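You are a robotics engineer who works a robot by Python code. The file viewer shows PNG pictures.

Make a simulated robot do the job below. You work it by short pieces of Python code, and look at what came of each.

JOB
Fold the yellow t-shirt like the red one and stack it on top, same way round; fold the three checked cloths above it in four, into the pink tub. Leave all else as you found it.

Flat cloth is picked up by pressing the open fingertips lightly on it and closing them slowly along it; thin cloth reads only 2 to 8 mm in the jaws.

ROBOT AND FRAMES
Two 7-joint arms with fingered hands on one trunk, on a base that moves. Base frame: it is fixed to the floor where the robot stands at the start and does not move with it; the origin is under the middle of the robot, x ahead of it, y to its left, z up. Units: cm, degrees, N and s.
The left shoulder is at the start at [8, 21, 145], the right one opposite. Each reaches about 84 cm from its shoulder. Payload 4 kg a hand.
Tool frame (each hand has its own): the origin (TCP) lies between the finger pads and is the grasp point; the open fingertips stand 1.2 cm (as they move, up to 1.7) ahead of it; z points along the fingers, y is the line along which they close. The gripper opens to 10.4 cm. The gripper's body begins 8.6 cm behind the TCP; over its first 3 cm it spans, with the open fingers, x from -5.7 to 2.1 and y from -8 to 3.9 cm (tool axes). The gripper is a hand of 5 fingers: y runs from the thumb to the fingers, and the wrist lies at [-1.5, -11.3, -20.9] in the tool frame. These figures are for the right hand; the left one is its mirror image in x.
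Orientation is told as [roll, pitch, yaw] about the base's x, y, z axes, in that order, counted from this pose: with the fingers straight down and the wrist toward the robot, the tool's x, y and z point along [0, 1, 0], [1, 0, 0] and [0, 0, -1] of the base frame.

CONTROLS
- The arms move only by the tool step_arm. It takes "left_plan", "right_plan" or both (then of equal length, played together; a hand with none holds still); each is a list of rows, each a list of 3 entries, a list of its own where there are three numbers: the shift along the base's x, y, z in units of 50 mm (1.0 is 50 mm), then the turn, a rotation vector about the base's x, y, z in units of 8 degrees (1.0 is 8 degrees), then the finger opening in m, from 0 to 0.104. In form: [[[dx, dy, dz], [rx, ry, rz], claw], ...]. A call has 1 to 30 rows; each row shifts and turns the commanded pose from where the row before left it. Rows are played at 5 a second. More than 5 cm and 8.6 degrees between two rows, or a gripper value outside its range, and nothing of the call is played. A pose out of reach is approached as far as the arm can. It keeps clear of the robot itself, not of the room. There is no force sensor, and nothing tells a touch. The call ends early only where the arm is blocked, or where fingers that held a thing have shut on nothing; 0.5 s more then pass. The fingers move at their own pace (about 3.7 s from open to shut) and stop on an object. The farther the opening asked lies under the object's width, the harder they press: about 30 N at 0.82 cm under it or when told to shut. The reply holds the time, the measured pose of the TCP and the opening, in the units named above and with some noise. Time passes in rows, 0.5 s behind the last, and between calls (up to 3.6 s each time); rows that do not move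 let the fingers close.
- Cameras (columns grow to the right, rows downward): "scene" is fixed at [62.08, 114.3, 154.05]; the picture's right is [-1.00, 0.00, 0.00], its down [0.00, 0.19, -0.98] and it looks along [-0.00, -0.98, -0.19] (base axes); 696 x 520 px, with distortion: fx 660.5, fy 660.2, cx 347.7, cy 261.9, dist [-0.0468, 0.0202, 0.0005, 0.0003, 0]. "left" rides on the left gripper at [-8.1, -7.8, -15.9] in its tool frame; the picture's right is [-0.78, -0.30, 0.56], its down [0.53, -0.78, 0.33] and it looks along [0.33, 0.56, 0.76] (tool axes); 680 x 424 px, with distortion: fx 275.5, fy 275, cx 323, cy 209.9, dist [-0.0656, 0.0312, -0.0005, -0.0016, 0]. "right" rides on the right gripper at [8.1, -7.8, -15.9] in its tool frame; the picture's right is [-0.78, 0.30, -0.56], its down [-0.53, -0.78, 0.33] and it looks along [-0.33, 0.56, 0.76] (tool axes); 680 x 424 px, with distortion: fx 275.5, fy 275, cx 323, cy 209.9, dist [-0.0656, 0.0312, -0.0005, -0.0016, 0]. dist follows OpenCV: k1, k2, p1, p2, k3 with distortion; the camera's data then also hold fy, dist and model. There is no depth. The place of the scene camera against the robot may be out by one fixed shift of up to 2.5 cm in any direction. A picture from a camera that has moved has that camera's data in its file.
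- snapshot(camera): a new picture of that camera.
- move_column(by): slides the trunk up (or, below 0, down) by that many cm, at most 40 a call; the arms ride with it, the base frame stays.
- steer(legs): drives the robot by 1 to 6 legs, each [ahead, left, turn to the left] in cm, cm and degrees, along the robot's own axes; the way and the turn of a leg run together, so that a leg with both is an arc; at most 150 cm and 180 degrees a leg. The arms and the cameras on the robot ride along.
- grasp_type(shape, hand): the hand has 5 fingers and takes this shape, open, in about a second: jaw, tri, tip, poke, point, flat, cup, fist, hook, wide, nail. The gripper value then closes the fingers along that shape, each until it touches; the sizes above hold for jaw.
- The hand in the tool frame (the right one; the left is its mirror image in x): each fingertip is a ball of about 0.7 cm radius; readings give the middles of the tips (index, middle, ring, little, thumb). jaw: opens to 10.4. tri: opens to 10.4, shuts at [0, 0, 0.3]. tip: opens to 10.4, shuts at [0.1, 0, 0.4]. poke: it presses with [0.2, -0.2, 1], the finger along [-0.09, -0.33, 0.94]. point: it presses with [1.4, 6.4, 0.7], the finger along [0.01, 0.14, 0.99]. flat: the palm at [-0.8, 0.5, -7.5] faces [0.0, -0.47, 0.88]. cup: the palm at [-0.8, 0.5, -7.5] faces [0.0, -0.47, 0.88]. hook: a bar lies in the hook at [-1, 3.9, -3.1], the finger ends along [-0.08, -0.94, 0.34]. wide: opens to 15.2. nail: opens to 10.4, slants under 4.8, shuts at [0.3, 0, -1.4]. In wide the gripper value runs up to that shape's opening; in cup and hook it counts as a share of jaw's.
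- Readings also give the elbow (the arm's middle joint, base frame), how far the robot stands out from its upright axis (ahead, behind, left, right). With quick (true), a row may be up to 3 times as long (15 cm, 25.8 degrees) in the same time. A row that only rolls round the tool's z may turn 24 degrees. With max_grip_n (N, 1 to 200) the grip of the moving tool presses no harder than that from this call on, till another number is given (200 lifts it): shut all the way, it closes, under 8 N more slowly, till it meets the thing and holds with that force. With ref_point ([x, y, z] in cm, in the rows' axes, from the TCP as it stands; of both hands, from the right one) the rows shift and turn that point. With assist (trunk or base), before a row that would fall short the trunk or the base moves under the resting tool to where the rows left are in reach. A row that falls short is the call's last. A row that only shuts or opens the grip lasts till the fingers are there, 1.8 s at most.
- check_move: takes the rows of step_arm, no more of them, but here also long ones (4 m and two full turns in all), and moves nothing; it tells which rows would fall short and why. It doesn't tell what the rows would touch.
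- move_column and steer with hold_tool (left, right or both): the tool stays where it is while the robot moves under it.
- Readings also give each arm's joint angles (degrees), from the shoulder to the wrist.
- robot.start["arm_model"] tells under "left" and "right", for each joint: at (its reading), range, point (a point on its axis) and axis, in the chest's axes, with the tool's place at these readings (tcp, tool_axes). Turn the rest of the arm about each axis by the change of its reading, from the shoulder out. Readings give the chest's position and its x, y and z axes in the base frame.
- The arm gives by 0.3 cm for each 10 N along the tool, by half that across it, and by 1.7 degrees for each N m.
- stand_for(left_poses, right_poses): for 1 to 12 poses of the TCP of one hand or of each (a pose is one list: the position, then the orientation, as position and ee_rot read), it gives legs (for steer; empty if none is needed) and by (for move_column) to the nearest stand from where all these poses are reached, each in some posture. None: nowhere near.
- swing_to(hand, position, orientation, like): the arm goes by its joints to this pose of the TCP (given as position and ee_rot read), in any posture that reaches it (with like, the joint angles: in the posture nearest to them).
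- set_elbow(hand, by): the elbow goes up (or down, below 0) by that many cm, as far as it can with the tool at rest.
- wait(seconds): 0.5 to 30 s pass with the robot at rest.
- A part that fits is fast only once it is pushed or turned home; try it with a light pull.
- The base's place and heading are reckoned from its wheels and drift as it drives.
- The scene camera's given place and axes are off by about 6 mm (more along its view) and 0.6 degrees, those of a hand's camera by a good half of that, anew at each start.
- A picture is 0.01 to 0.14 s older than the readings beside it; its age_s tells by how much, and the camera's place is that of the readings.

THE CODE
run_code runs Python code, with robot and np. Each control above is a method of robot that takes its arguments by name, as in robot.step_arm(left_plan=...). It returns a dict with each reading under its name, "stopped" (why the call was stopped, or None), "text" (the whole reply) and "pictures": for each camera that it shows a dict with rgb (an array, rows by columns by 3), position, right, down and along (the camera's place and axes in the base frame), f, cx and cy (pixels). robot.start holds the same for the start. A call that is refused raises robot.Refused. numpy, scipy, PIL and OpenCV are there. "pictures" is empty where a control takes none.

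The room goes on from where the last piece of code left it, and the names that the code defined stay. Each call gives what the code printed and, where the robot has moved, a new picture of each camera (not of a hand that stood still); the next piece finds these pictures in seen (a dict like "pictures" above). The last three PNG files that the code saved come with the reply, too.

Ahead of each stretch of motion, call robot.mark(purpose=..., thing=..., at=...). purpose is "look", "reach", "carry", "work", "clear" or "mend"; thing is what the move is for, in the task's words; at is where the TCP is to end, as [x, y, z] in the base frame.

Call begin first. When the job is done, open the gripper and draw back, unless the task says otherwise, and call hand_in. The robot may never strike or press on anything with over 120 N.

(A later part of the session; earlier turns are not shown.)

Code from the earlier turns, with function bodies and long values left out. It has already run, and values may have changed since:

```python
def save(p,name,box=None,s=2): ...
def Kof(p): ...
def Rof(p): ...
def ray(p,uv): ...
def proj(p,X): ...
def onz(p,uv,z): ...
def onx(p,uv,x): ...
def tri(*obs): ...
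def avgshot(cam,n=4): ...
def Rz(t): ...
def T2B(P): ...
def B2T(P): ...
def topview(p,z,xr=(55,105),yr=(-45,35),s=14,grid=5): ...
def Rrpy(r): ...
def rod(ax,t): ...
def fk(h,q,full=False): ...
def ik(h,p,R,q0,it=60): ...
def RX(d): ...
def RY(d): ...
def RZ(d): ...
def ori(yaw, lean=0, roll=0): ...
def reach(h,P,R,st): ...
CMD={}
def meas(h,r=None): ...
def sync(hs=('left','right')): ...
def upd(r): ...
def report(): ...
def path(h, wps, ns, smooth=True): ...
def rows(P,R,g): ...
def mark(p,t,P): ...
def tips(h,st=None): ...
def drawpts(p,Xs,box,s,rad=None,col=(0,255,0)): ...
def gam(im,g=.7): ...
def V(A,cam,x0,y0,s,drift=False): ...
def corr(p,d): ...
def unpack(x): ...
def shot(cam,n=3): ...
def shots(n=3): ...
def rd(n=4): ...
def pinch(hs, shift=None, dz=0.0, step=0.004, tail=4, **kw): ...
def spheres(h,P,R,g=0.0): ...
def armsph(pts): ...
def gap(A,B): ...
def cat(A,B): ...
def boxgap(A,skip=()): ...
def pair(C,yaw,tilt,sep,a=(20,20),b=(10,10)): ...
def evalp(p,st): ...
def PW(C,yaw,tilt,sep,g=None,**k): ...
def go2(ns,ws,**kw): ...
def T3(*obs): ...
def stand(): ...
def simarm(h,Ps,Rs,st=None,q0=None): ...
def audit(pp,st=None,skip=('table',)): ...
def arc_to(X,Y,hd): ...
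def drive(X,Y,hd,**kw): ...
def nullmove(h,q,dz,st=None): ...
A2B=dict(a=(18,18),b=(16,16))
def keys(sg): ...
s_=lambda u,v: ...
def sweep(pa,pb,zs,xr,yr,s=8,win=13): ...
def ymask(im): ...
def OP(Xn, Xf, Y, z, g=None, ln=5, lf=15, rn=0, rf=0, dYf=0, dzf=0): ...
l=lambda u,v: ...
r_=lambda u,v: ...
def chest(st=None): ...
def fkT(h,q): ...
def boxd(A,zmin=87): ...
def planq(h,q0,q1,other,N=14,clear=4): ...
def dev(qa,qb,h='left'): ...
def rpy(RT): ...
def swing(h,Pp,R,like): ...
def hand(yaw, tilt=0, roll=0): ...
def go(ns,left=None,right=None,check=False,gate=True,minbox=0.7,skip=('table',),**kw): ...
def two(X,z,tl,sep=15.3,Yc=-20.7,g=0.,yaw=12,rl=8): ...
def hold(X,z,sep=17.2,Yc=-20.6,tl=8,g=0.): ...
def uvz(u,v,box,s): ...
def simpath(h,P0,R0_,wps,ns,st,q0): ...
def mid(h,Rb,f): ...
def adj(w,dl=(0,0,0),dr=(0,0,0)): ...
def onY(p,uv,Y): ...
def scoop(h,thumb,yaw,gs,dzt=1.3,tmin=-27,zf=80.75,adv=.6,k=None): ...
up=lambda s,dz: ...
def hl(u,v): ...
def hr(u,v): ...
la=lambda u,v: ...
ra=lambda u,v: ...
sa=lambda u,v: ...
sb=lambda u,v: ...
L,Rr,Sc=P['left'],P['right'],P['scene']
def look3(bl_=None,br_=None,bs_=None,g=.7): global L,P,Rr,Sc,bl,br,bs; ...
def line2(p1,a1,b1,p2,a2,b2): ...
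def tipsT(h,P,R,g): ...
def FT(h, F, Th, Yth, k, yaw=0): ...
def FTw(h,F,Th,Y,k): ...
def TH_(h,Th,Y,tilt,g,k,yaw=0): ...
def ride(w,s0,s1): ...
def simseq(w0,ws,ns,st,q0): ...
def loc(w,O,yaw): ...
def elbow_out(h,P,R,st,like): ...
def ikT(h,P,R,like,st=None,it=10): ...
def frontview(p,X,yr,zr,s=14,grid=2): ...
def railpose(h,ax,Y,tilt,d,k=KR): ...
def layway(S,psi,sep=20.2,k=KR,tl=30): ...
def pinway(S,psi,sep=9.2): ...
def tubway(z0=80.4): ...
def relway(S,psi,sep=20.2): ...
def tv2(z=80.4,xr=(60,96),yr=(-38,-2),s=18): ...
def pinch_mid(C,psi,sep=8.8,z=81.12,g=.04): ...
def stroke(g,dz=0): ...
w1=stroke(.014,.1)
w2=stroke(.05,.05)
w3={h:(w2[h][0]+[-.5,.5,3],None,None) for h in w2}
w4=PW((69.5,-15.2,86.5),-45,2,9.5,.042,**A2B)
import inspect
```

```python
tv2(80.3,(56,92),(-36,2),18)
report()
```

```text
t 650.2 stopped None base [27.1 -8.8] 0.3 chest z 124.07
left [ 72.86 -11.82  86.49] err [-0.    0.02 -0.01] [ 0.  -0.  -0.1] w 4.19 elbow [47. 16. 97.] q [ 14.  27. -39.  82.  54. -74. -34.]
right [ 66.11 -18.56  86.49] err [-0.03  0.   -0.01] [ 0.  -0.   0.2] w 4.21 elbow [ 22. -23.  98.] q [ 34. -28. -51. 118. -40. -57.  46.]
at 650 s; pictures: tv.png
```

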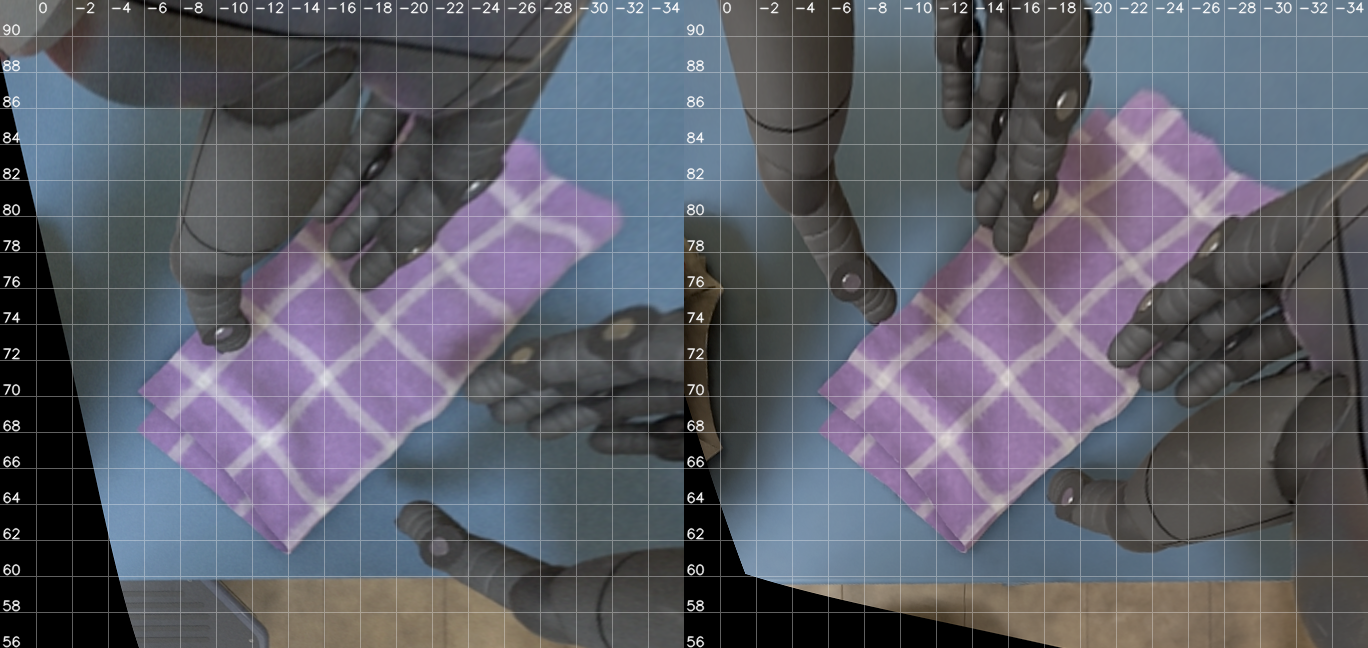

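```python
for h in CMD:
    Pm,Rm=meas(h);print(h,((B2T(tips(h))-Pm)@Rm).round(2).tolist())
O=(61.4,-13.8);PS=-45
def UV(u,v,z=0,O_=None,ps=None):
    O_=O_ or O;ps=PS if ps is None else ps
    return np.array([O_[0],O_[1],z])+RZ(ps)@[u,v,0]
def epose(h,F,g,zt,yaw,a,b):
    # F: table point (X,Y,z) of the middle between index and middle tips (z of the lower); thumb centre height zt
    from scipy.optimize import brentq
    def mk(t):
        R=pair((0,0,0),yaw,t,10,a=(a,a),b=(b,b))[h][1];return R,tipsT(h,(0,0,0),R,g)
    f=lambda t:(mk(t)[1][4,2]-mk(t)[1][:3,2].min())-(zt-F[2])
    t=brentq(f,-20,45);R,tp=mk(t);c=(tp[0]+tp[1])/2;Pq=np.array([F[0]-c[0],F[1]-c[1],F[2]-tp[:3,2].min()])
    return (Pq,R,g/100),t,tp+Pq
F=UV(4.0,9.3,80.92)
for g in (3.0,2.2,1.4,0.3):
    w,t,tp=epose('left',F,g,80.75,PS,3,2);print(g,round(t,1),w[0].round(2),((tp-UV(0,0))@RZ(PS)).round(2).tolist())
wl,t,tp=epose('left',F,3.0,80.75,PS,3,2)
wr=PW(UV(6,-4.5+4.4,86.5),PS,4,8.8,.032,**A2B)['right']
pp={'left':path('left',[(wl[0]+[0,0,2.5],wl[1],.03),wl],[7,4]),'right':path('right',[wr,wr],[7,4])}
audit(pp);print(robot.check_move(**{h+'_plan':rows(*pp[h]) for h in pp})['text'][:300])
```

```text
left [[-0.61, 2.84, 0.3], [1.06, 2.85, 0.37], [2.79, 2.93, 0.03], [4.36, 3.14, -1.16], [-0.05, -2.91, 0.31]]
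right [[0.66, 2.76, 0.4], [-1.13, 2.81, 0.34], [-2.61, 2.88, 0.02], [-4.2, 3.09, -1.21], [-0.0, -2.87, 0.33]]
3.0 4.4 [69.14 -8.56 81.18] [[3.95, 8.45, 81.02], [4.05, 10.15, 80.92], [4.21, 11.8, 81.28], [4.18, 13.35, 82.72], [-0.5, 9.29, 80.75]]
2.2 5.4 [69.4  -8.85 81.18] [[3.95, 8.45, 81.02], [4.05, 10.15, 80.92], [4.2, 11.8, 81.28], [4.15, 13.35, 82.73], [0.3, 9.25, 80.75]]
1.4 6.8 [69.67 -9.14 81.18] [[3.95, 8.45, 81.02], [4.05, 10.15, 80.92], [4.19, 11.8, 81.28], [4.1, 13.35, 82.73], [1.1, 9.21, 80.75]]
0.3 10.9 [70.02 -9.54 81.18] [[3.95, 8.45, 81.01], [4.05, 10.15, 80.92], [4.17, 11.8, 81.29], [3.97, 13.35, 82.73], [2.2, 9.15, 80.75]]
left ik err 0.00 margin 41 box (np.float64(1.3), 'stack') arm-table (np.float64(9.2), 'stack') q [ 22.   4. -44.  97.  23. -63. -28.]
right ik err 0.00 margin 23 box (np.float64(15.7), 'stack') arm-table (np.float64(23.4), 'table') q [ 21. -36. -36. 124. -40. -50.  46.]
arms gap 1.9
every row is in reach
left fingertips at the last pose, as now bent (base frame): [[62.6, -34.5, 81.0], [64.2, -33.9, 81.0], [65.8, -33.3, 81.3], [67.2, -32.8, 82.5], [61.0, -29.0, 80.6]]
right fingertips at the last pose, as now bent (base frame): [[53.8, -42.9, 86.6], [52.7, -44.0, 86.2], [51.5, -
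at 650 s; pictures: scene
```

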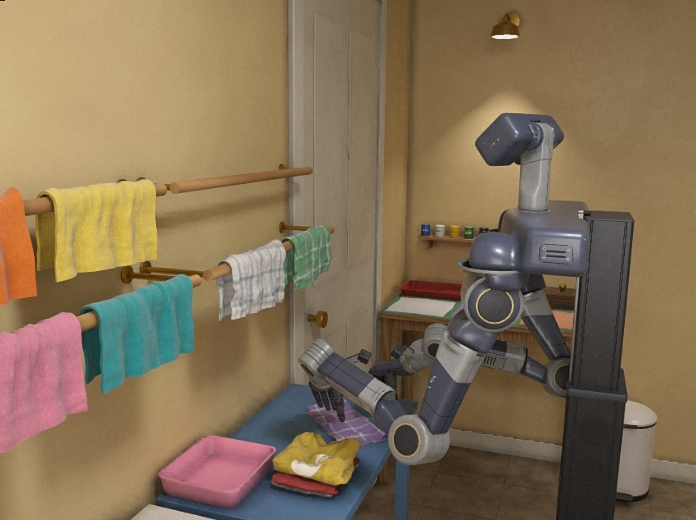

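```python
def HP(h,P,yaw,tilt,a,b,g): return (np.array(P,float),pair((0,0,0),yaw,tilt,10,a=(a,a),b=(b,b))[h][1],g)
wr=HP('right',UV(3,-4,85),PS,4,32,8,.03)
pp={'left':path('left',[(wl[0]+[0,0,2.5],wl[1],.03),wl],[7,4]),'right':path('right',[wr,wr],[7,4])}
S=audit(pp);print(robot.check_move(**{h+'_plan':rows(*pp[h]) for h in pp})['text'][:100])
q0={h:S[h][-1][0] for h in S}
Fr=UV(3.3,2.6,80.92)
w1,t,tp=epose('right',Fr,3.0,80.75,PS+30,0,2);print(t,tp.round(2),((tp-UV(0,0))@RZ(PS)).round(2).tolist())
w2,t,tp=epose('right',Fr,.3,80.75,PS+30,0,2)
lf=epose('left',F,.3,80.75,PS,3,2)[0]
for a,b,tl in [(3,20,10),(3,26,10),(10,24,0),(8,26,0),(5,28,-5)]:
    l2=HP('left',lf[0]+[0,0,1.5],PS,tl,a,b,0)
    print(a,b,tl,simseq({'left':lf,'right':wr},[{'left':l2,'right':wr},{'left':l2,'right':w1},{'left':l2,'right':w2}],[4,5,5],stand(),q0))
```

```text
left ik err 0.00 margin 41 box (np.float64(1.3), 'stack') arm-table (np.float64(9.2), 'stack') q [ 22.   4. -44.  97.  23. -63. -28.]
right ik err 0.00 margin 25 box (np.float64(15.7), 'stack') arm-table (np.float64(23.4), 'table') q [ 16. -34. -38. 122. -41. -53.  36.]
arms gap 0.5
every row is in reach
left fingertips at the last pose, as now bent (base frame): [[62.6, -34.5, 81.
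4.559216292733768 [[ 65.79 -13.47  81.03]
 [ 65.36 -15.12  80.92]
 [ 65.   -16.74  81.27]
 [ 64.48 -18.21  82.71]
 [ 61.29 -12.89  80.75]] [[2.87, 3.33, 81.03], [3.73, 1.87, 80.92], [4.62, 0.46, 81.27], [5.3, -0.94, 82.71], [-0.72, 0.56, 80.75]]
3 20 10 ({'left': (0.0, 49, 0.2, 'stack'), 'right': (0.0, 25, 8.3, 'stack')}, -0.5, {'left': array([ 25.6012223 ,   9.74523844, -40.57053035,  88.49244282,
        49.24377658, -66.21979235, -35.30835516]), 'right': array([ 21.24487045, -21.12813683, -54.71946724, 104.41623332,
       -54.44772888, -59.01604073,  56.98763675])})
3 26 10 ({'left': (0.0, 47, -0.5, 'stack'), 'right': (0.0, 25, 8.3, 'stack')}, 1.1, {'left': array([ 26.14507737,  12.25002429, -40.03427667,  84.13330423,
        56.42145522, -68.18728644, -36.35833978]), 'right': array([ 21.24487045, -21.12813683, -54.71946724, 104.41623332,
       -54.44772888, -59.01604073,  56.98763675])})
10 24 0 ({'left': (0.0, 41, 0.7, 'stack'), 'right': (0.0, 25, 8.3, 'stack')}, 2.1, {'left': array([ 22.76361477,  20.22608158, -43.40958242,  80.81901854,
        55.08457383, -73.29501375, -31.1667972 ]), 'right': array([ 21.24487045, -21.12813683, -54.71946724, 104.41623332,
       -54.44772888, -59.01604073,  56.98763675])})
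8 26 0 ({'left': (0.0, 41, 0.4, 'stack'), 'right': (0.0, 25, 8.3, 'stack')}, 2.1, {'left': array([ 22.8614728 ,  20.1708516 , -43.02997944,  80.29394193,
        55.72073848, -73.2599861 , -29.30553412]), 'right': array([ 21.24487045, -21.12813683, -54.71946724, 104.41623332,
       -54.44772888, -59.01604073,  56.98763675])})
5 28 -5 ({'left': (0.0, 39, 0.6, 'stack'), 'right': (0.0, 25, 8.3, 'stack')}, 2.1, {'left': array([ 21.02514485,  23.28475264, -43.97655231,  78.64186441,
        54.25741525, -75.3017721 , -20.50580036]), 'right': array([ 21.24487045, -21.12813683, -54.71946724, 104.41623332,
       -54.44772888, -59.01604073,  56.98763675])})
at 650 s; pictures: scene
```

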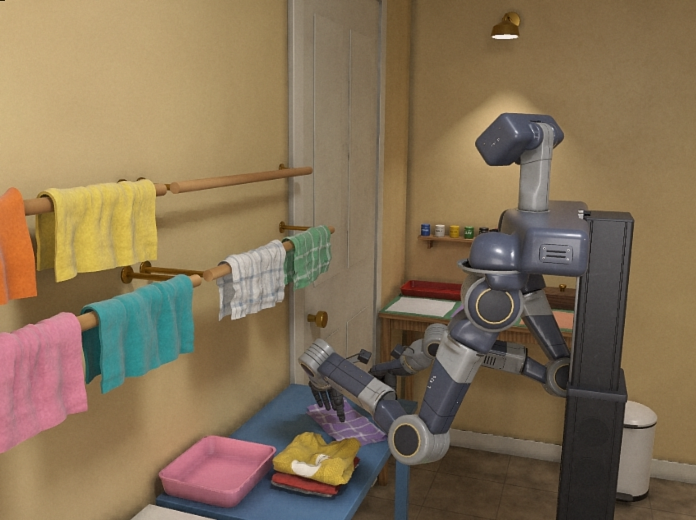

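```python
wr=HP('right',UV(3,-5.5,85),PS,4,32,10,.03)
mark('reach','purple checked cloth',wl[0])
r=go([7,4],left=[(wl[0]+[0,0,2.5],wl[1],.03),wl],right=[(wr[0]+[0,0,.3],wr[1],.03),wr],max_grip_n=13)
print(((B2T(tips('left'))-UV(0,0))@RZ(PS)).round(2).tolist())
look3(((200,100,560,424),2.5),((60,100,420,424),2.5),((230,340,450,500),4))
```

```text
t 652.7 stopped None base [27.1 -8.8] 0.3 chest z 124.08
left [69.1  -8.51 81.39] err [-0.04  0.05  0.21] [-0.2  0.  -0. ] w 3.12 elbow [35. 13. 94.] q [ 20.   3. -42.  98.  23. -64. -29.]
right [ 59.59 -19.77  85.  ] err [-0.05  0.04  0.  ] [-0.2  0.   0. ] w 3.07 elbow [ 15. -25. 102.] q [ 16. -40. -33. 124. -38. -46.  34.]
[[3.92, 8.4, 81.12], [4.03, 10.18, 81.09], [4.09, 11.84, 81.48], [4.28, 13.31, 82.63], [-0.55, 9.31, 80.93]]
at 653 s; pictures: scene, right, left, l.png, r.png, s.png
```

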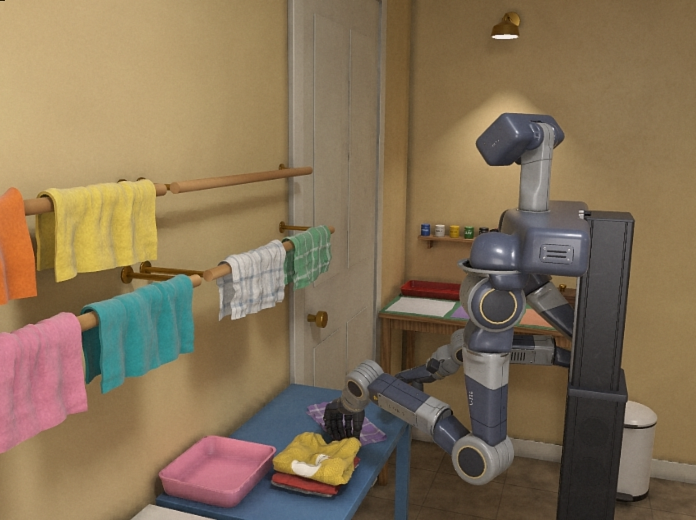

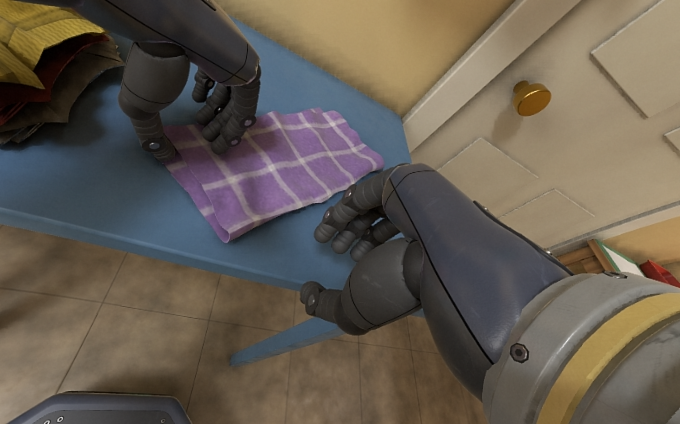

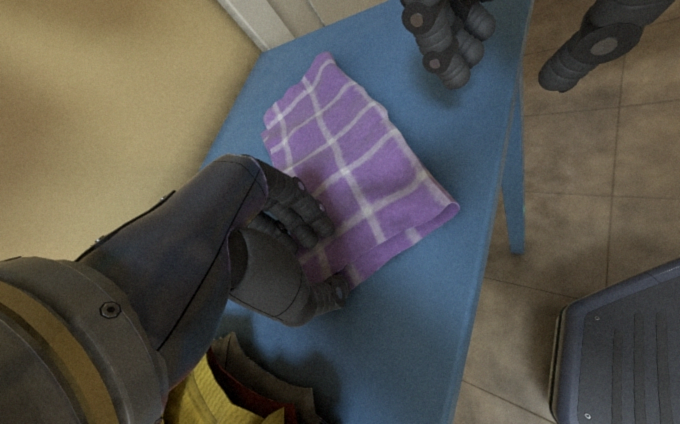

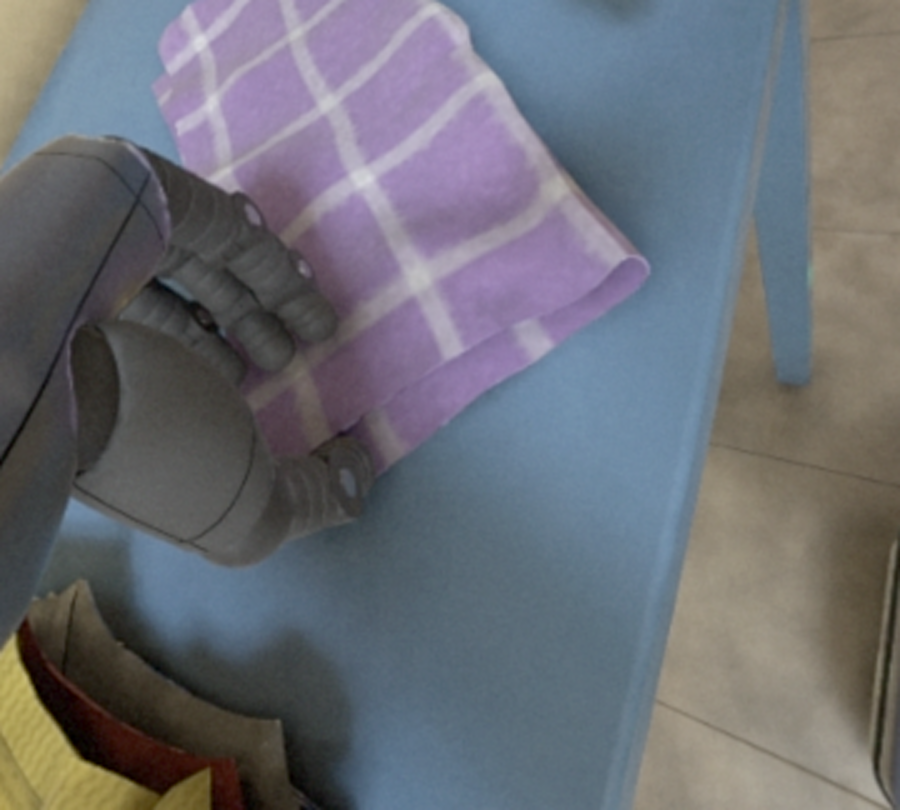

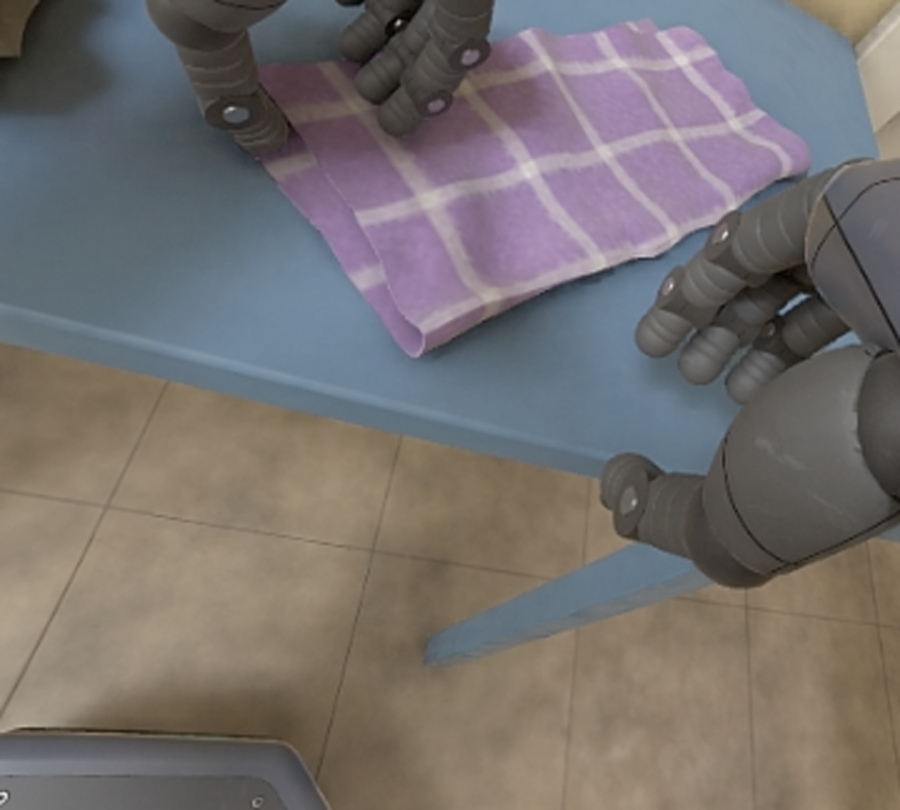

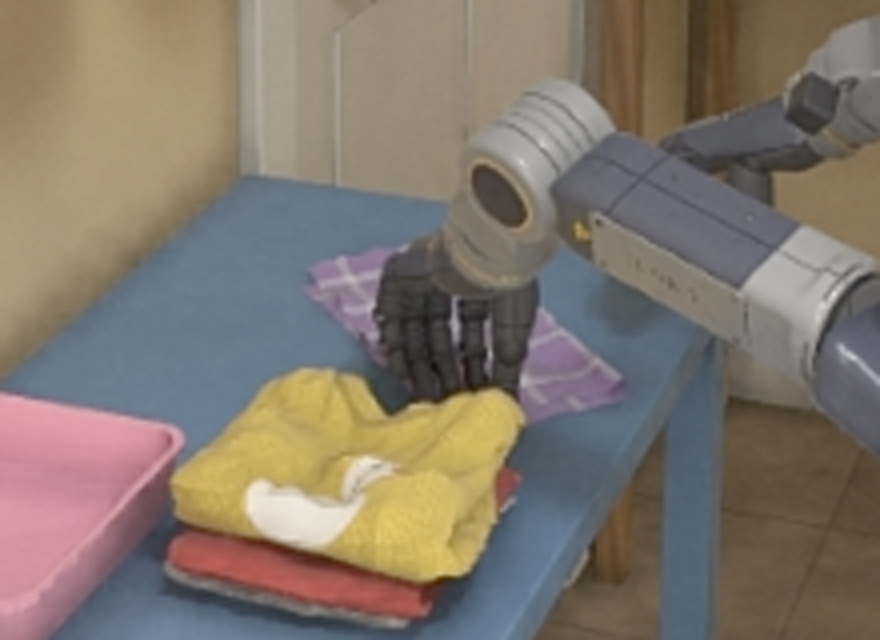

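```python
def eclose(spec,g0=3.0,zt=80.72,**kw):
    # spec: hand -> (F,yaw,a,b); fingers stand still, the thumb slides to them
    gs=[g for g in np.arange(g0-.4,1.25,-.4)];cmd=gs+[0,0,0,0];act=gs+[gs[-1]-.5,.4,.3,.3]
    W={}
    for h,(F,yaw,a,b) in spec.items():
        W[h]=[]
        for gc,ga in zip(cmd,act):
            w=epose(h,F,ga,zt,yaw,a,b)[0];W[h].append((w[0],w[1],gc/100))
    r=go([1]*len(cmd),gate=False,**W,**kw)
    for h in spec: print(h,((B2T(tips(h))-UV(0,0))@RZ(PS)).round(2).tolist())
    return r
F=UV(4.0,9.3,80.80)
mark('work','purple checked cloth',lf[0])
r=eclose({'left':(F,PS,3,2)},max_grip_n=13)
look3(((220,140,480,360),3.5),((90,60,330,260),4),None)
```

```text
t 654.8 stopped None base [27.1 -8.8] 0.3 chest z 124.07
left [69.94 -9.54 81.15] err [-0.08  0.    0.05] [ 0.1  0.1 -0.1] w 0.75 elbow [35. 13. 94.] q [ 20.   3. -42.  96.  25. -59. -31.]
right [ 59.57 -19.82  84.94] err [-0.06 -0.01 -0.06] [-0.2  0.   0. ] w 3.07 elbow [ 15. -25. 102.] q [ 16. -40. -33. 124. -38. -46.  34.]
left [[3.79, 8.37, 80.99], [3.98, 10.18, 81.03], [3.81, 11.65, 81.15], [3.8, 13.33, 82.28], [2.76, 8.93, 81.31]]
at 655 s; pictures: scene, left, l.png, r.png, s.png
```

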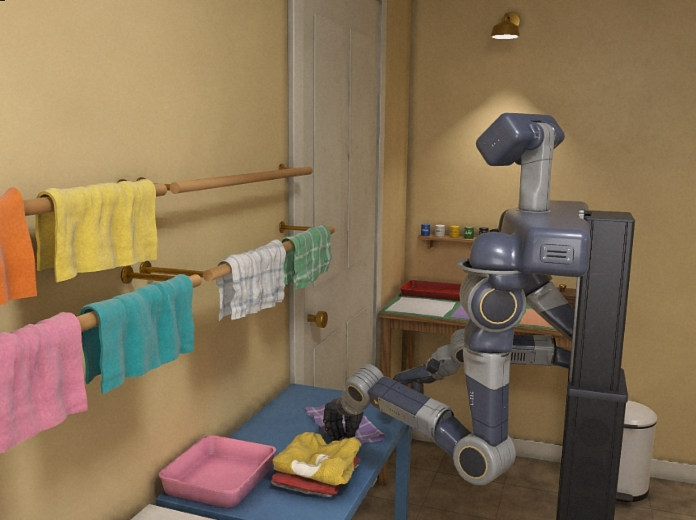

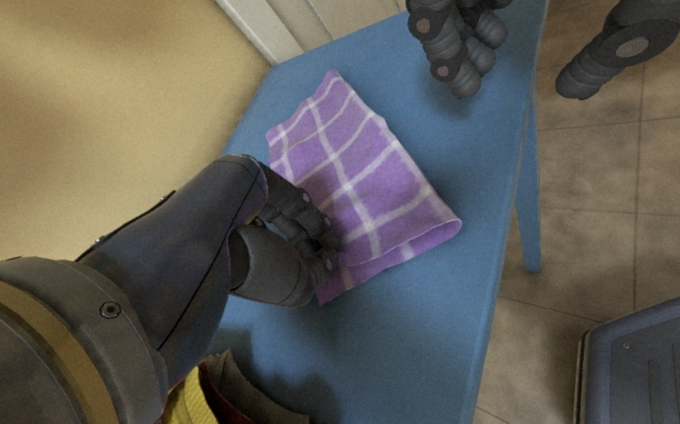

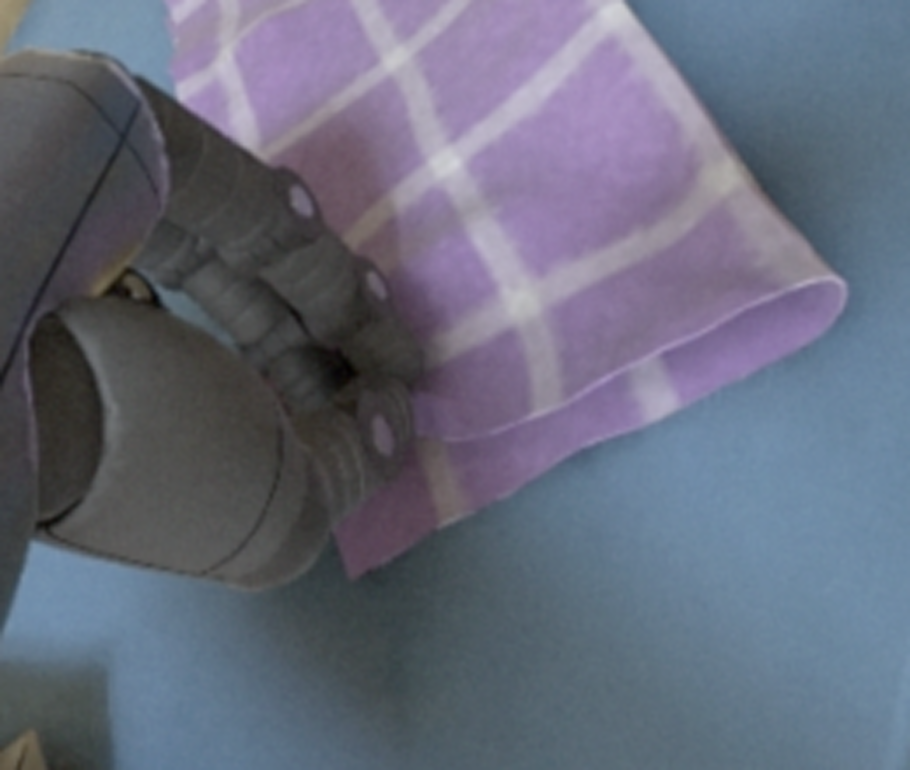

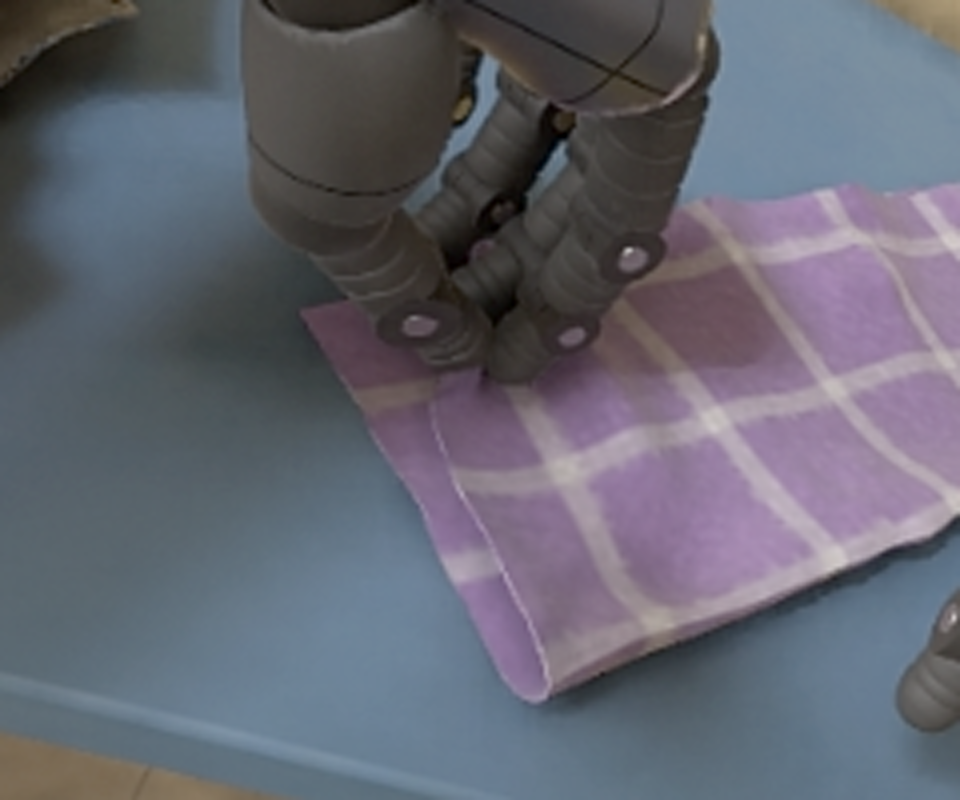

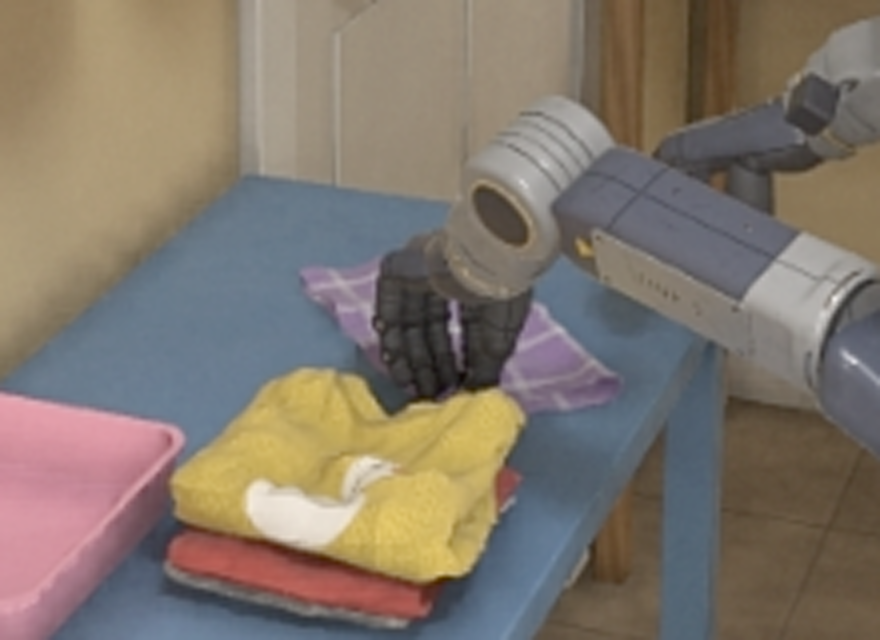

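```python
tv2(80.3,(56,92),(-36,2),18)
Pm,Rm=meas('left');print(((B2T(tips('left'))-Pm)@Rm).round(2).tolist())
```

```text
[[-0.63, 0.76, 0.29], [1.19, 0.86, 0.21], [2.64, 0.63, 0.02], [4.28, 0.69, -1.16], [-0.14, -0.24, -0.19]]
at 655 s; pictures: tv.png
```

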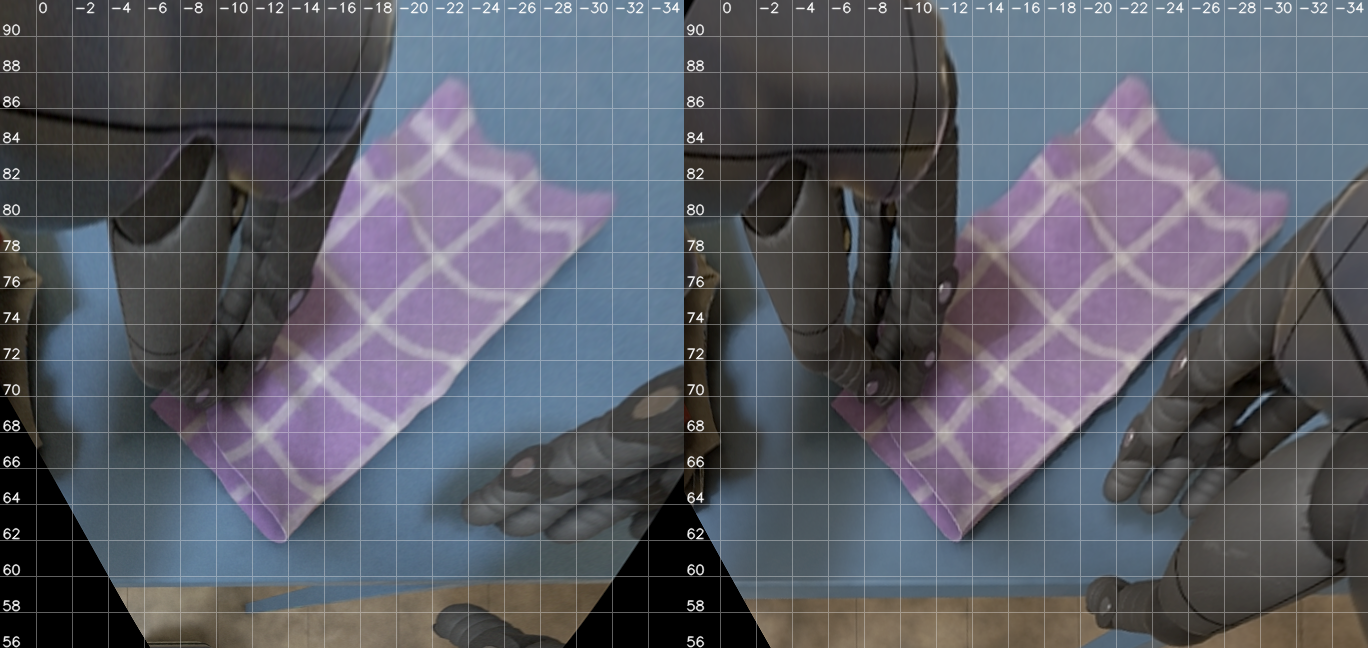

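```python
import linecache
ks=[k for k,v in linecache.cache.items() if len(v)>2 and isinstance(v[2],list) and k.startswith('<')]
print(len(ks),ks[:3],ks[-3:])
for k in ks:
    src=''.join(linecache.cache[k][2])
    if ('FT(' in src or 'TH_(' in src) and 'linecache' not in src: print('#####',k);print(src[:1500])
```

```text
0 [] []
at 655 s; pictures: none, as the robot has not moved
```

```python
fn=inspect.getsourcefile(FT) or inspect.getfile(FT);print(fn)
ks=[k for k,v in linecache.cache.items() if len(v)>2 and isinstance(v[2],list)]
print(len(ks),ks[:3],ks[-3:])
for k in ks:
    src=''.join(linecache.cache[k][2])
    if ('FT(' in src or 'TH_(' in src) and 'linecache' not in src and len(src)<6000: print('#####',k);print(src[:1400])
```

```text
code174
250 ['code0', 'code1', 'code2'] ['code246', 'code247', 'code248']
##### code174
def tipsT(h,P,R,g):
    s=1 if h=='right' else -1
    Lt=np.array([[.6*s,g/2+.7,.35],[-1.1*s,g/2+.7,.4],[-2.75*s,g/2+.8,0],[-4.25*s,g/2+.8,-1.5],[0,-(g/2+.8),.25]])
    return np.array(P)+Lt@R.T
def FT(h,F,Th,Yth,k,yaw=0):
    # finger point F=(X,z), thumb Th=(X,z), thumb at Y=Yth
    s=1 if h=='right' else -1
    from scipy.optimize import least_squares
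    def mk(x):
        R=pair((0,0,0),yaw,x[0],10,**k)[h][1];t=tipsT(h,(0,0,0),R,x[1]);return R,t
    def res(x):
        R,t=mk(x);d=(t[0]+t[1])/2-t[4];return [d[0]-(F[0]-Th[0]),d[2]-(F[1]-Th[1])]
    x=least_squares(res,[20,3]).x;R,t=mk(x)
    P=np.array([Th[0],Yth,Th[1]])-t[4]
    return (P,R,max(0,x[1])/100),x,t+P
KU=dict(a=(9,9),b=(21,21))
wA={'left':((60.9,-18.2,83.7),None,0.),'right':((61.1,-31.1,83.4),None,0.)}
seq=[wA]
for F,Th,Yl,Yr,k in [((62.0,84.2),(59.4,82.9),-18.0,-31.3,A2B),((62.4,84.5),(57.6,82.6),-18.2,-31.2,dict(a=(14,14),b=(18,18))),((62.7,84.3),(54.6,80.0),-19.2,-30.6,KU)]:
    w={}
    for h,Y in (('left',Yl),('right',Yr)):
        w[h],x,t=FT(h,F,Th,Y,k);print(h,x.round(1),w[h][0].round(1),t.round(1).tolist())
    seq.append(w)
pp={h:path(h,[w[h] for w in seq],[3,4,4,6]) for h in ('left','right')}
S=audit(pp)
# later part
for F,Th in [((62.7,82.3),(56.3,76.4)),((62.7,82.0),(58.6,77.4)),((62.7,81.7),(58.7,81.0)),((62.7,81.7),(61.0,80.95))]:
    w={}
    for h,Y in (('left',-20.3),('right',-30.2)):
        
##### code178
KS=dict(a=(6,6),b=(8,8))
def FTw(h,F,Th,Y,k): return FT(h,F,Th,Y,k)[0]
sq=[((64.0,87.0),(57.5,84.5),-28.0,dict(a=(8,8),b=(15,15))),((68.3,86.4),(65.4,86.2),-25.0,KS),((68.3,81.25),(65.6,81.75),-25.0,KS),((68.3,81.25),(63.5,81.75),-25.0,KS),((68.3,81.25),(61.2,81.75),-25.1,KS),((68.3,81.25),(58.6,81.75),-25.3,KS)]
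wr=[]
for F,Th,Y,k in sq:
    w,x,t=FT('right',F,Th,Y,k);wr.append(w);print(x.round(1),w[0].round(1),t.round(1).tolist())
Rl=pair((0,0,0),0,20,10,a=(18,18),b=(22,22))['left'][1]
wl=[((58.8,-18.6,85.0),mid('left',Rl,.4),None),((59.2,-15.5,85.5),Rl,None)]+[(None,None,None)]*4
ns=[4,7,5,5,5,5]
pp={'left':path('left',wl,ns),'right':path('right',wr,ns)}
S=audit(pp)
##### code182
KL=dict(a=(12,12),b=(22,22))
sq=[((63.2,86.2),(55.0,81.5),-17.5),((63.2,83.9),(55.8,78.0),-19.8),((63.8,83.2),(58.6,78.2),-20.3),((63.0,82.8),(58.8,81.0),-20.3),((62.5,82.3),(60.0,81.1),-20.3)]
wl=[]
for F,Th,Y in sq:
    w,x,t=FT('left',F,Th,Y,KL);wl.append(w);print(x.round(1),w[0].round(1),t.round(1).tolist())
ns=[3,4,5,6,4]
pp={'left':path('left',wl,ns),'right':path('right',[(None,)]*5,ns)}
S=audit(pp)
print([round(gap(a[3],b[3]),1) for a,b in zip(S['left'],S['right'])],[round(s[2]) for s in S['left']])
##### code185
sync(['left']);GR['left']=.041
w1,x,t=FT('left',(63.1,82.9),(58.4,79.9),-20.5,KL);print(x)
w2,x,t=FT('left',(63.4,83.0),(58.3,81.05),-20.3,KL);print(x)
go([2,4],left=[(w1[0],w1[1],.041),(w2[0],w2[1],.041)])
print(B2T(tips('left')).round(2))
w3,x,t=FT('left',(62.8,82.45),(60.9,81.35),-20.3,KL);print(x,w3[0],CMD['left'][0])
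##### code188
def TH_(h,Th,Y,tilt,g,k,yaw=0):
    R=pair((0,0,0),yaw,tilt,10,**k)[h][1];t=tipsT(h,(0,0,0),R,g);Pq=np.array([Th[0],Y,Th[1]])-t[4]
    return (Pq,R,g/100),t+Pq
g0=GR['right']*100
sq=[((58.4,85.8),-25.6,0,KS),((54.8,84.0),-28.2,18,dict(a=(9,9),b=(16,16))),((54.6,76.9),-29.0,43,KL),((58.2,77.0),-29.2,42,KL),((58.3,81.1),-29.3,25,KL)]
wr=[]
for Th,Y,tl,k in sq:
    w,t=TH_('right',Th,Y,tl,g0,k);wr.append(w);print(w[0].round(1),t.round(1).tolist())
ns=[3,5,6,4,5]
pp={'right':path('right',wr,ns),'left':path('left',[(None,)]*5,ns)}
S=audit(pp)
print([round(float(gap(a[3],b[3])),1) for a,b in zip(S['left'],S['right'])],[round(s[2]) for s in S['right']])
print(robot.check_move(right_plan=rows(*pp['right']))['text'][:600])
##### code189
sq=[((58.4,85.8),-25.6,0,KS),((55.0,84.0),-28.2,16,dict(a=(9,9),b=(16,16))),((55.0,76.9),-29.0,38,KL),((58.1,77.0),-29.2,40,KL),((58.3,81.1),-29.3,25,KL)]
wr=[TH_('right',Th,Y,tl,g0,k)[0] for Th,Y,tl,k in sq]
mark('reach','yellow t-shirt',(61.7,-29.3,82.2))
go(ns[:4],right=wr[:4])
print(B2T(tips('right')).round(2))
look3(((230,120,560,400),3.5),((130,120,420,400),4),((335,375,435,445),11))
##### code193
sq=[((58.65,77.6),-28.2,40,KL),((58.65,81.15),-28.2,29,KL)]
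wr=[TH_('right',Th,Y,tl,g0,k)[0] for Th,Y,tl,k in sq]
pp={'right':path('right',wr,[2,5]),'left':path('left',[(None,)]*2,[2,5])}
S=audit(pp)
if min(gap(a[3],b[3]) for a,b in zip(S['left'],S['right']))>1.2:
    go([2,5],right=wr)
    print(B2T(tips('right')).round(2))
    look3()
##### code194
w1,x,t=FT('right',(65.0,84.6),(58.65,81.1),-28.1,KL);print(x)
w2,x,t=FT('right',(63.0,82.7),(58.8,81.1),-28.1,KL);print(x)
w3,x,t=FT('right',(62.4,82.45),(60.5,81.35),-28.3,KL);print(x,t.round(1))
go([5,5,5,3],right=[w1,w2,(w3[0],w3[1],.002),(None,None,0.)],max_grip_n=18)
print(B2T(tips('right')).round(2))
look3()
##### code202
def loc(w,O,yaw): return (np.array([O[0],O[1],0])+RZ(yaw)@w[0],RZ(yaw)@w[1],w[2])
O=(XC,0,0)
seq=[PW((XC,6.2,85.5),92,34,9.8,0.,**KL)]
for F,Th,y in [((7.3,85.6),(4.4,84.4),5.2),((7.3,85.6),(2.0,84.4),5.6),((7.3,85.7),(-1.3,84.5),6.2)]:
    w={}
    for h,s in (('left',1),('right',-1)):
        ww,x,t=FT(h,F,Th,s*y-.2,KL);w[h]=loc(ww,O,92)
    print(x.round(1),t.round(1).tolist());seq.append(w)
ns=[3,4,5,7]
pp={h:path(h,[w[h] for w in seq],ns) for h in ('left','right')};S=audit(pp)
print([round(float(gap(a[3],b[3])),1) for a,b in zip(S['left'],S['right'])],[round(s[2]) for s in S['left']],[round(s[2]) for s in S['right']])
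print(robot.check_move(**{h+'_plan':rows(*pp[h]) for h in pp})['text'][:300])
at 655 s; pictures: none, as the robot has not moved
```

```python
def TP(h,Th,yaw,tilt,a,b,g):
    # pose with the thumb tip centre at Th
    R=pair((0,0,0),yaw,tilt,10,a=(a,a),b=(b,b))[h][1];t=tipsT(h,(0,0,0),R,g);return (np.array(Th,float)-t[4],R,g/100)
w1=TP('left',(70.2,-8.3,81.7),PS,11,3,3,1.6);w2=TP('left',(68.9,-7.3,81.7),PS,18,3,4,2.6)
mark('mend','purple checked cloth',w2[0])
r=go([3,3],left=[w1,w2],minbox=0)
print(B2T(tips('left')).round(2).tolist())
look3()
```

```text
t 656.8 stopped None base [27.1 -8.8] 0.3 chest z 124.07
left [70.19 -8.67 82.66] err [-0.    0.05  0.07] [0.  0.1 0.2] w 2.68 elbow [31. 12. 94.] q [ 25.  -4. -36.  98.  38. -55. -48.]
right [ 59.59 -19.81  84.94] err [-0.04 -0.   -0.06] [-0.2  0.   0. ] w 3.07 elbow [ 15. -25. 102.] q [ 16. -40. -33. 124. -38. -46.  34.]
[[71.1, -10.61, 82.95], [72.28, -9.42, 82.87], [73.54, -8.19, 83.13], [74.55, -7.11, 84.27], [68.95, -7.35, 81.75]]
at 657 s; pictures: scene, left, l.png, r.png, s.png
```

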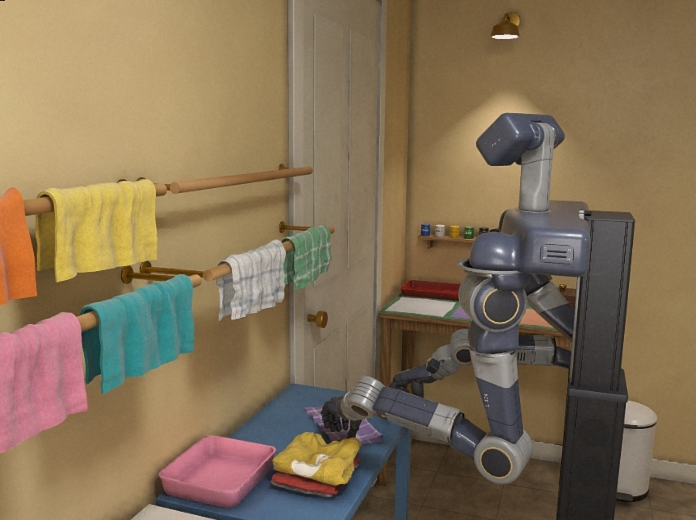

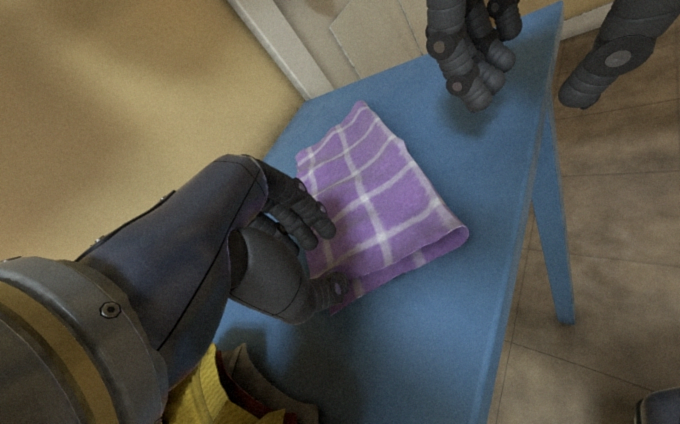

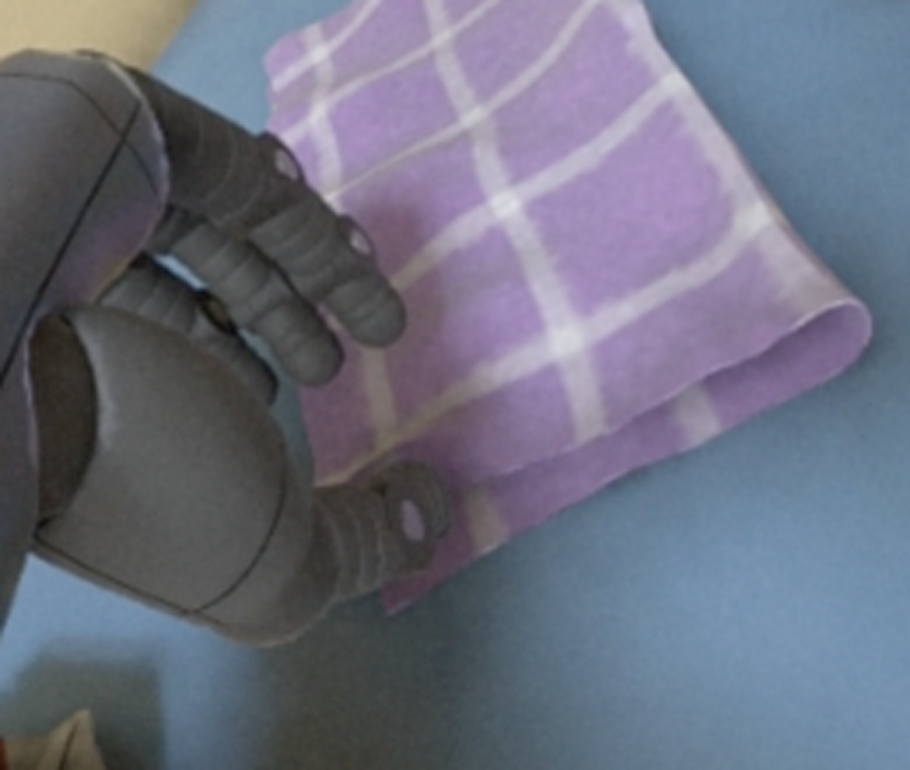

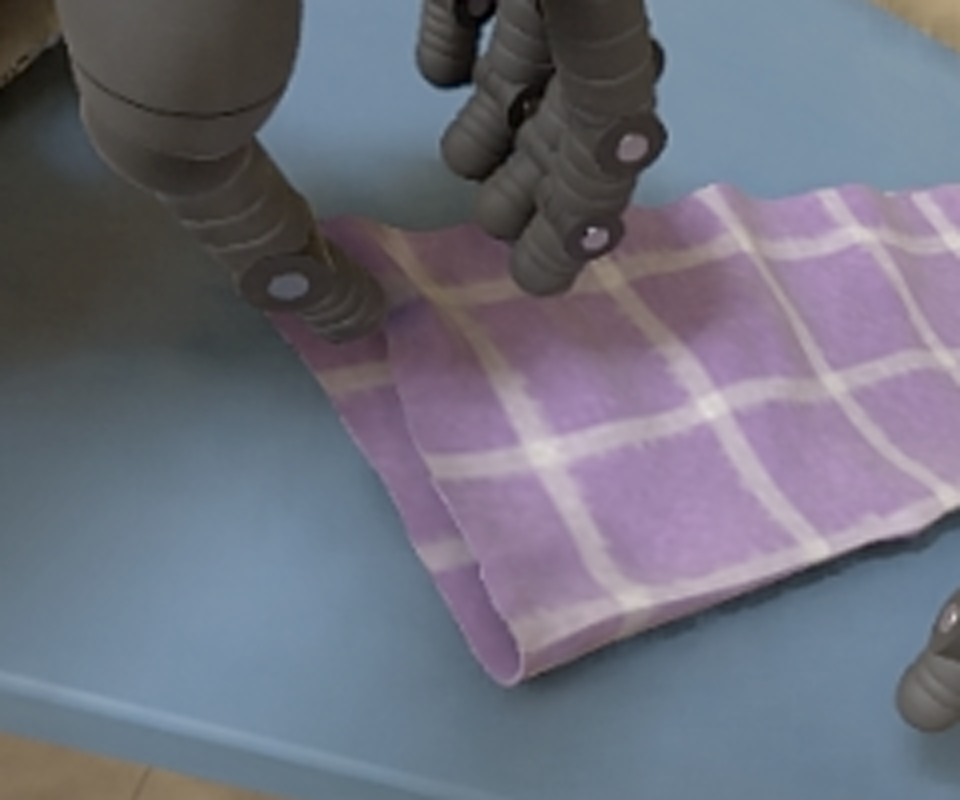

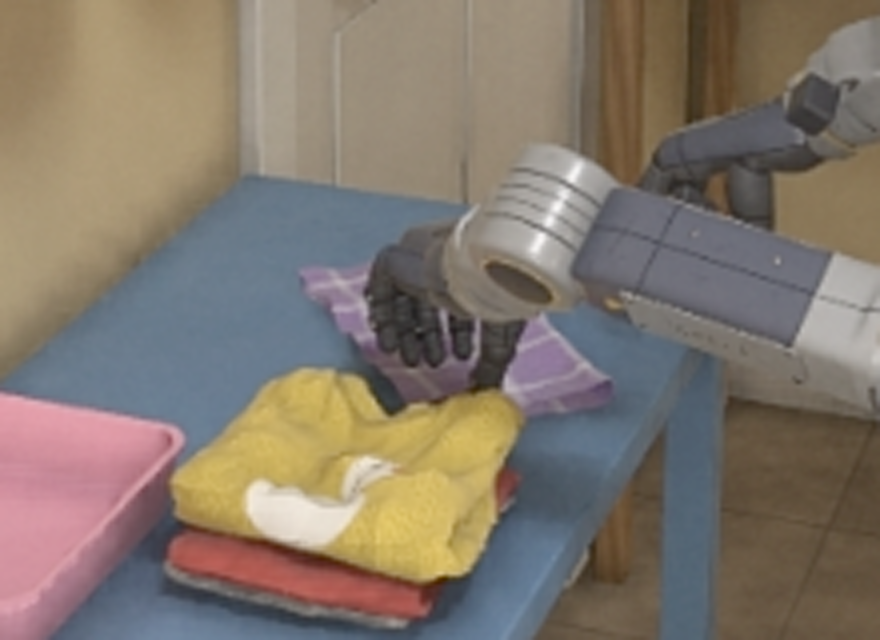

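```python
tv2(80.3,(56,80),(-26,-2),26)
d0=TP('left',(69.0,-7.35,80.78),PS,18,3,4,2.6);d1=TP('left',(60.9,-7.6,80.78),-22,18,3,8,2.6)
r0=TP('right',(55.5,-22,83),0,20,5,12,4.4);r1=TP('right',(55,-22,77),0,38,5,16,5.0)
pp={'left':path('left',[d0,d1],[3,12],False),'right':path('right',[mid_w:=(CMD['right'][0]+[-.5,-1,0],mid('right',r0[1],.3),.035),r0],[3,12])}
S=audit(pp);print(robot.check_move(**{h+'_plan':rows(*pp[h]) for h in pp})['text'][:100])
q0={h:S[h][-1][0] for h in S}
l2=TP('left',(57,-5,84),-10,20,8,16,4.4)
r2=TP('right',(58.3,-15.5,77),0,38,5,16,5.0);r3=TP('right',(58.6,-15.5,81),0,25,5,16,5.0)
print(simseq({'left':d1,'right':r0},[{'left':l2,'right':r1},{'left':l2,'right':r2},{'left':l2,'right':r3}],[5,4,4],stand(),q0))
```

```text
left ik err 0.00 margin 33 box (np.float64(-0.2), 'stack') arm-table (np.float64(7.1), 'stack') q [ 26. -33. -35. 110.  19. -36. -39.]
right ik err 0.00 margin 18 box (np.float64(17.8), 'stack') arm-table (np.float64(26.0), 'table') q [-20. -48.   2. 122. -11. -16.  26.]
arms gap 4.9
every row is in reach
left fingertips at the last pose, as now bent (base frame): [[57.0, -31.1, 82.
({'left': (0.0, 25, 0.7, 'stack'), 'right': (0.0, 17, 13.3, 'stack')}, 2.9, {'left': array([ 12.50612412, -40.42361743, -21.10082626, 119.19914586,
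        30.65999384, -30.98648133, -38.80642722]), 'right': array([ -5.92032754, -38.77998033, -12.6328461 , 111.85957676,
       -13.30557553,  -9.47545641,  19.13704665])})
at 657 s; pictures: scene, tv.png
```

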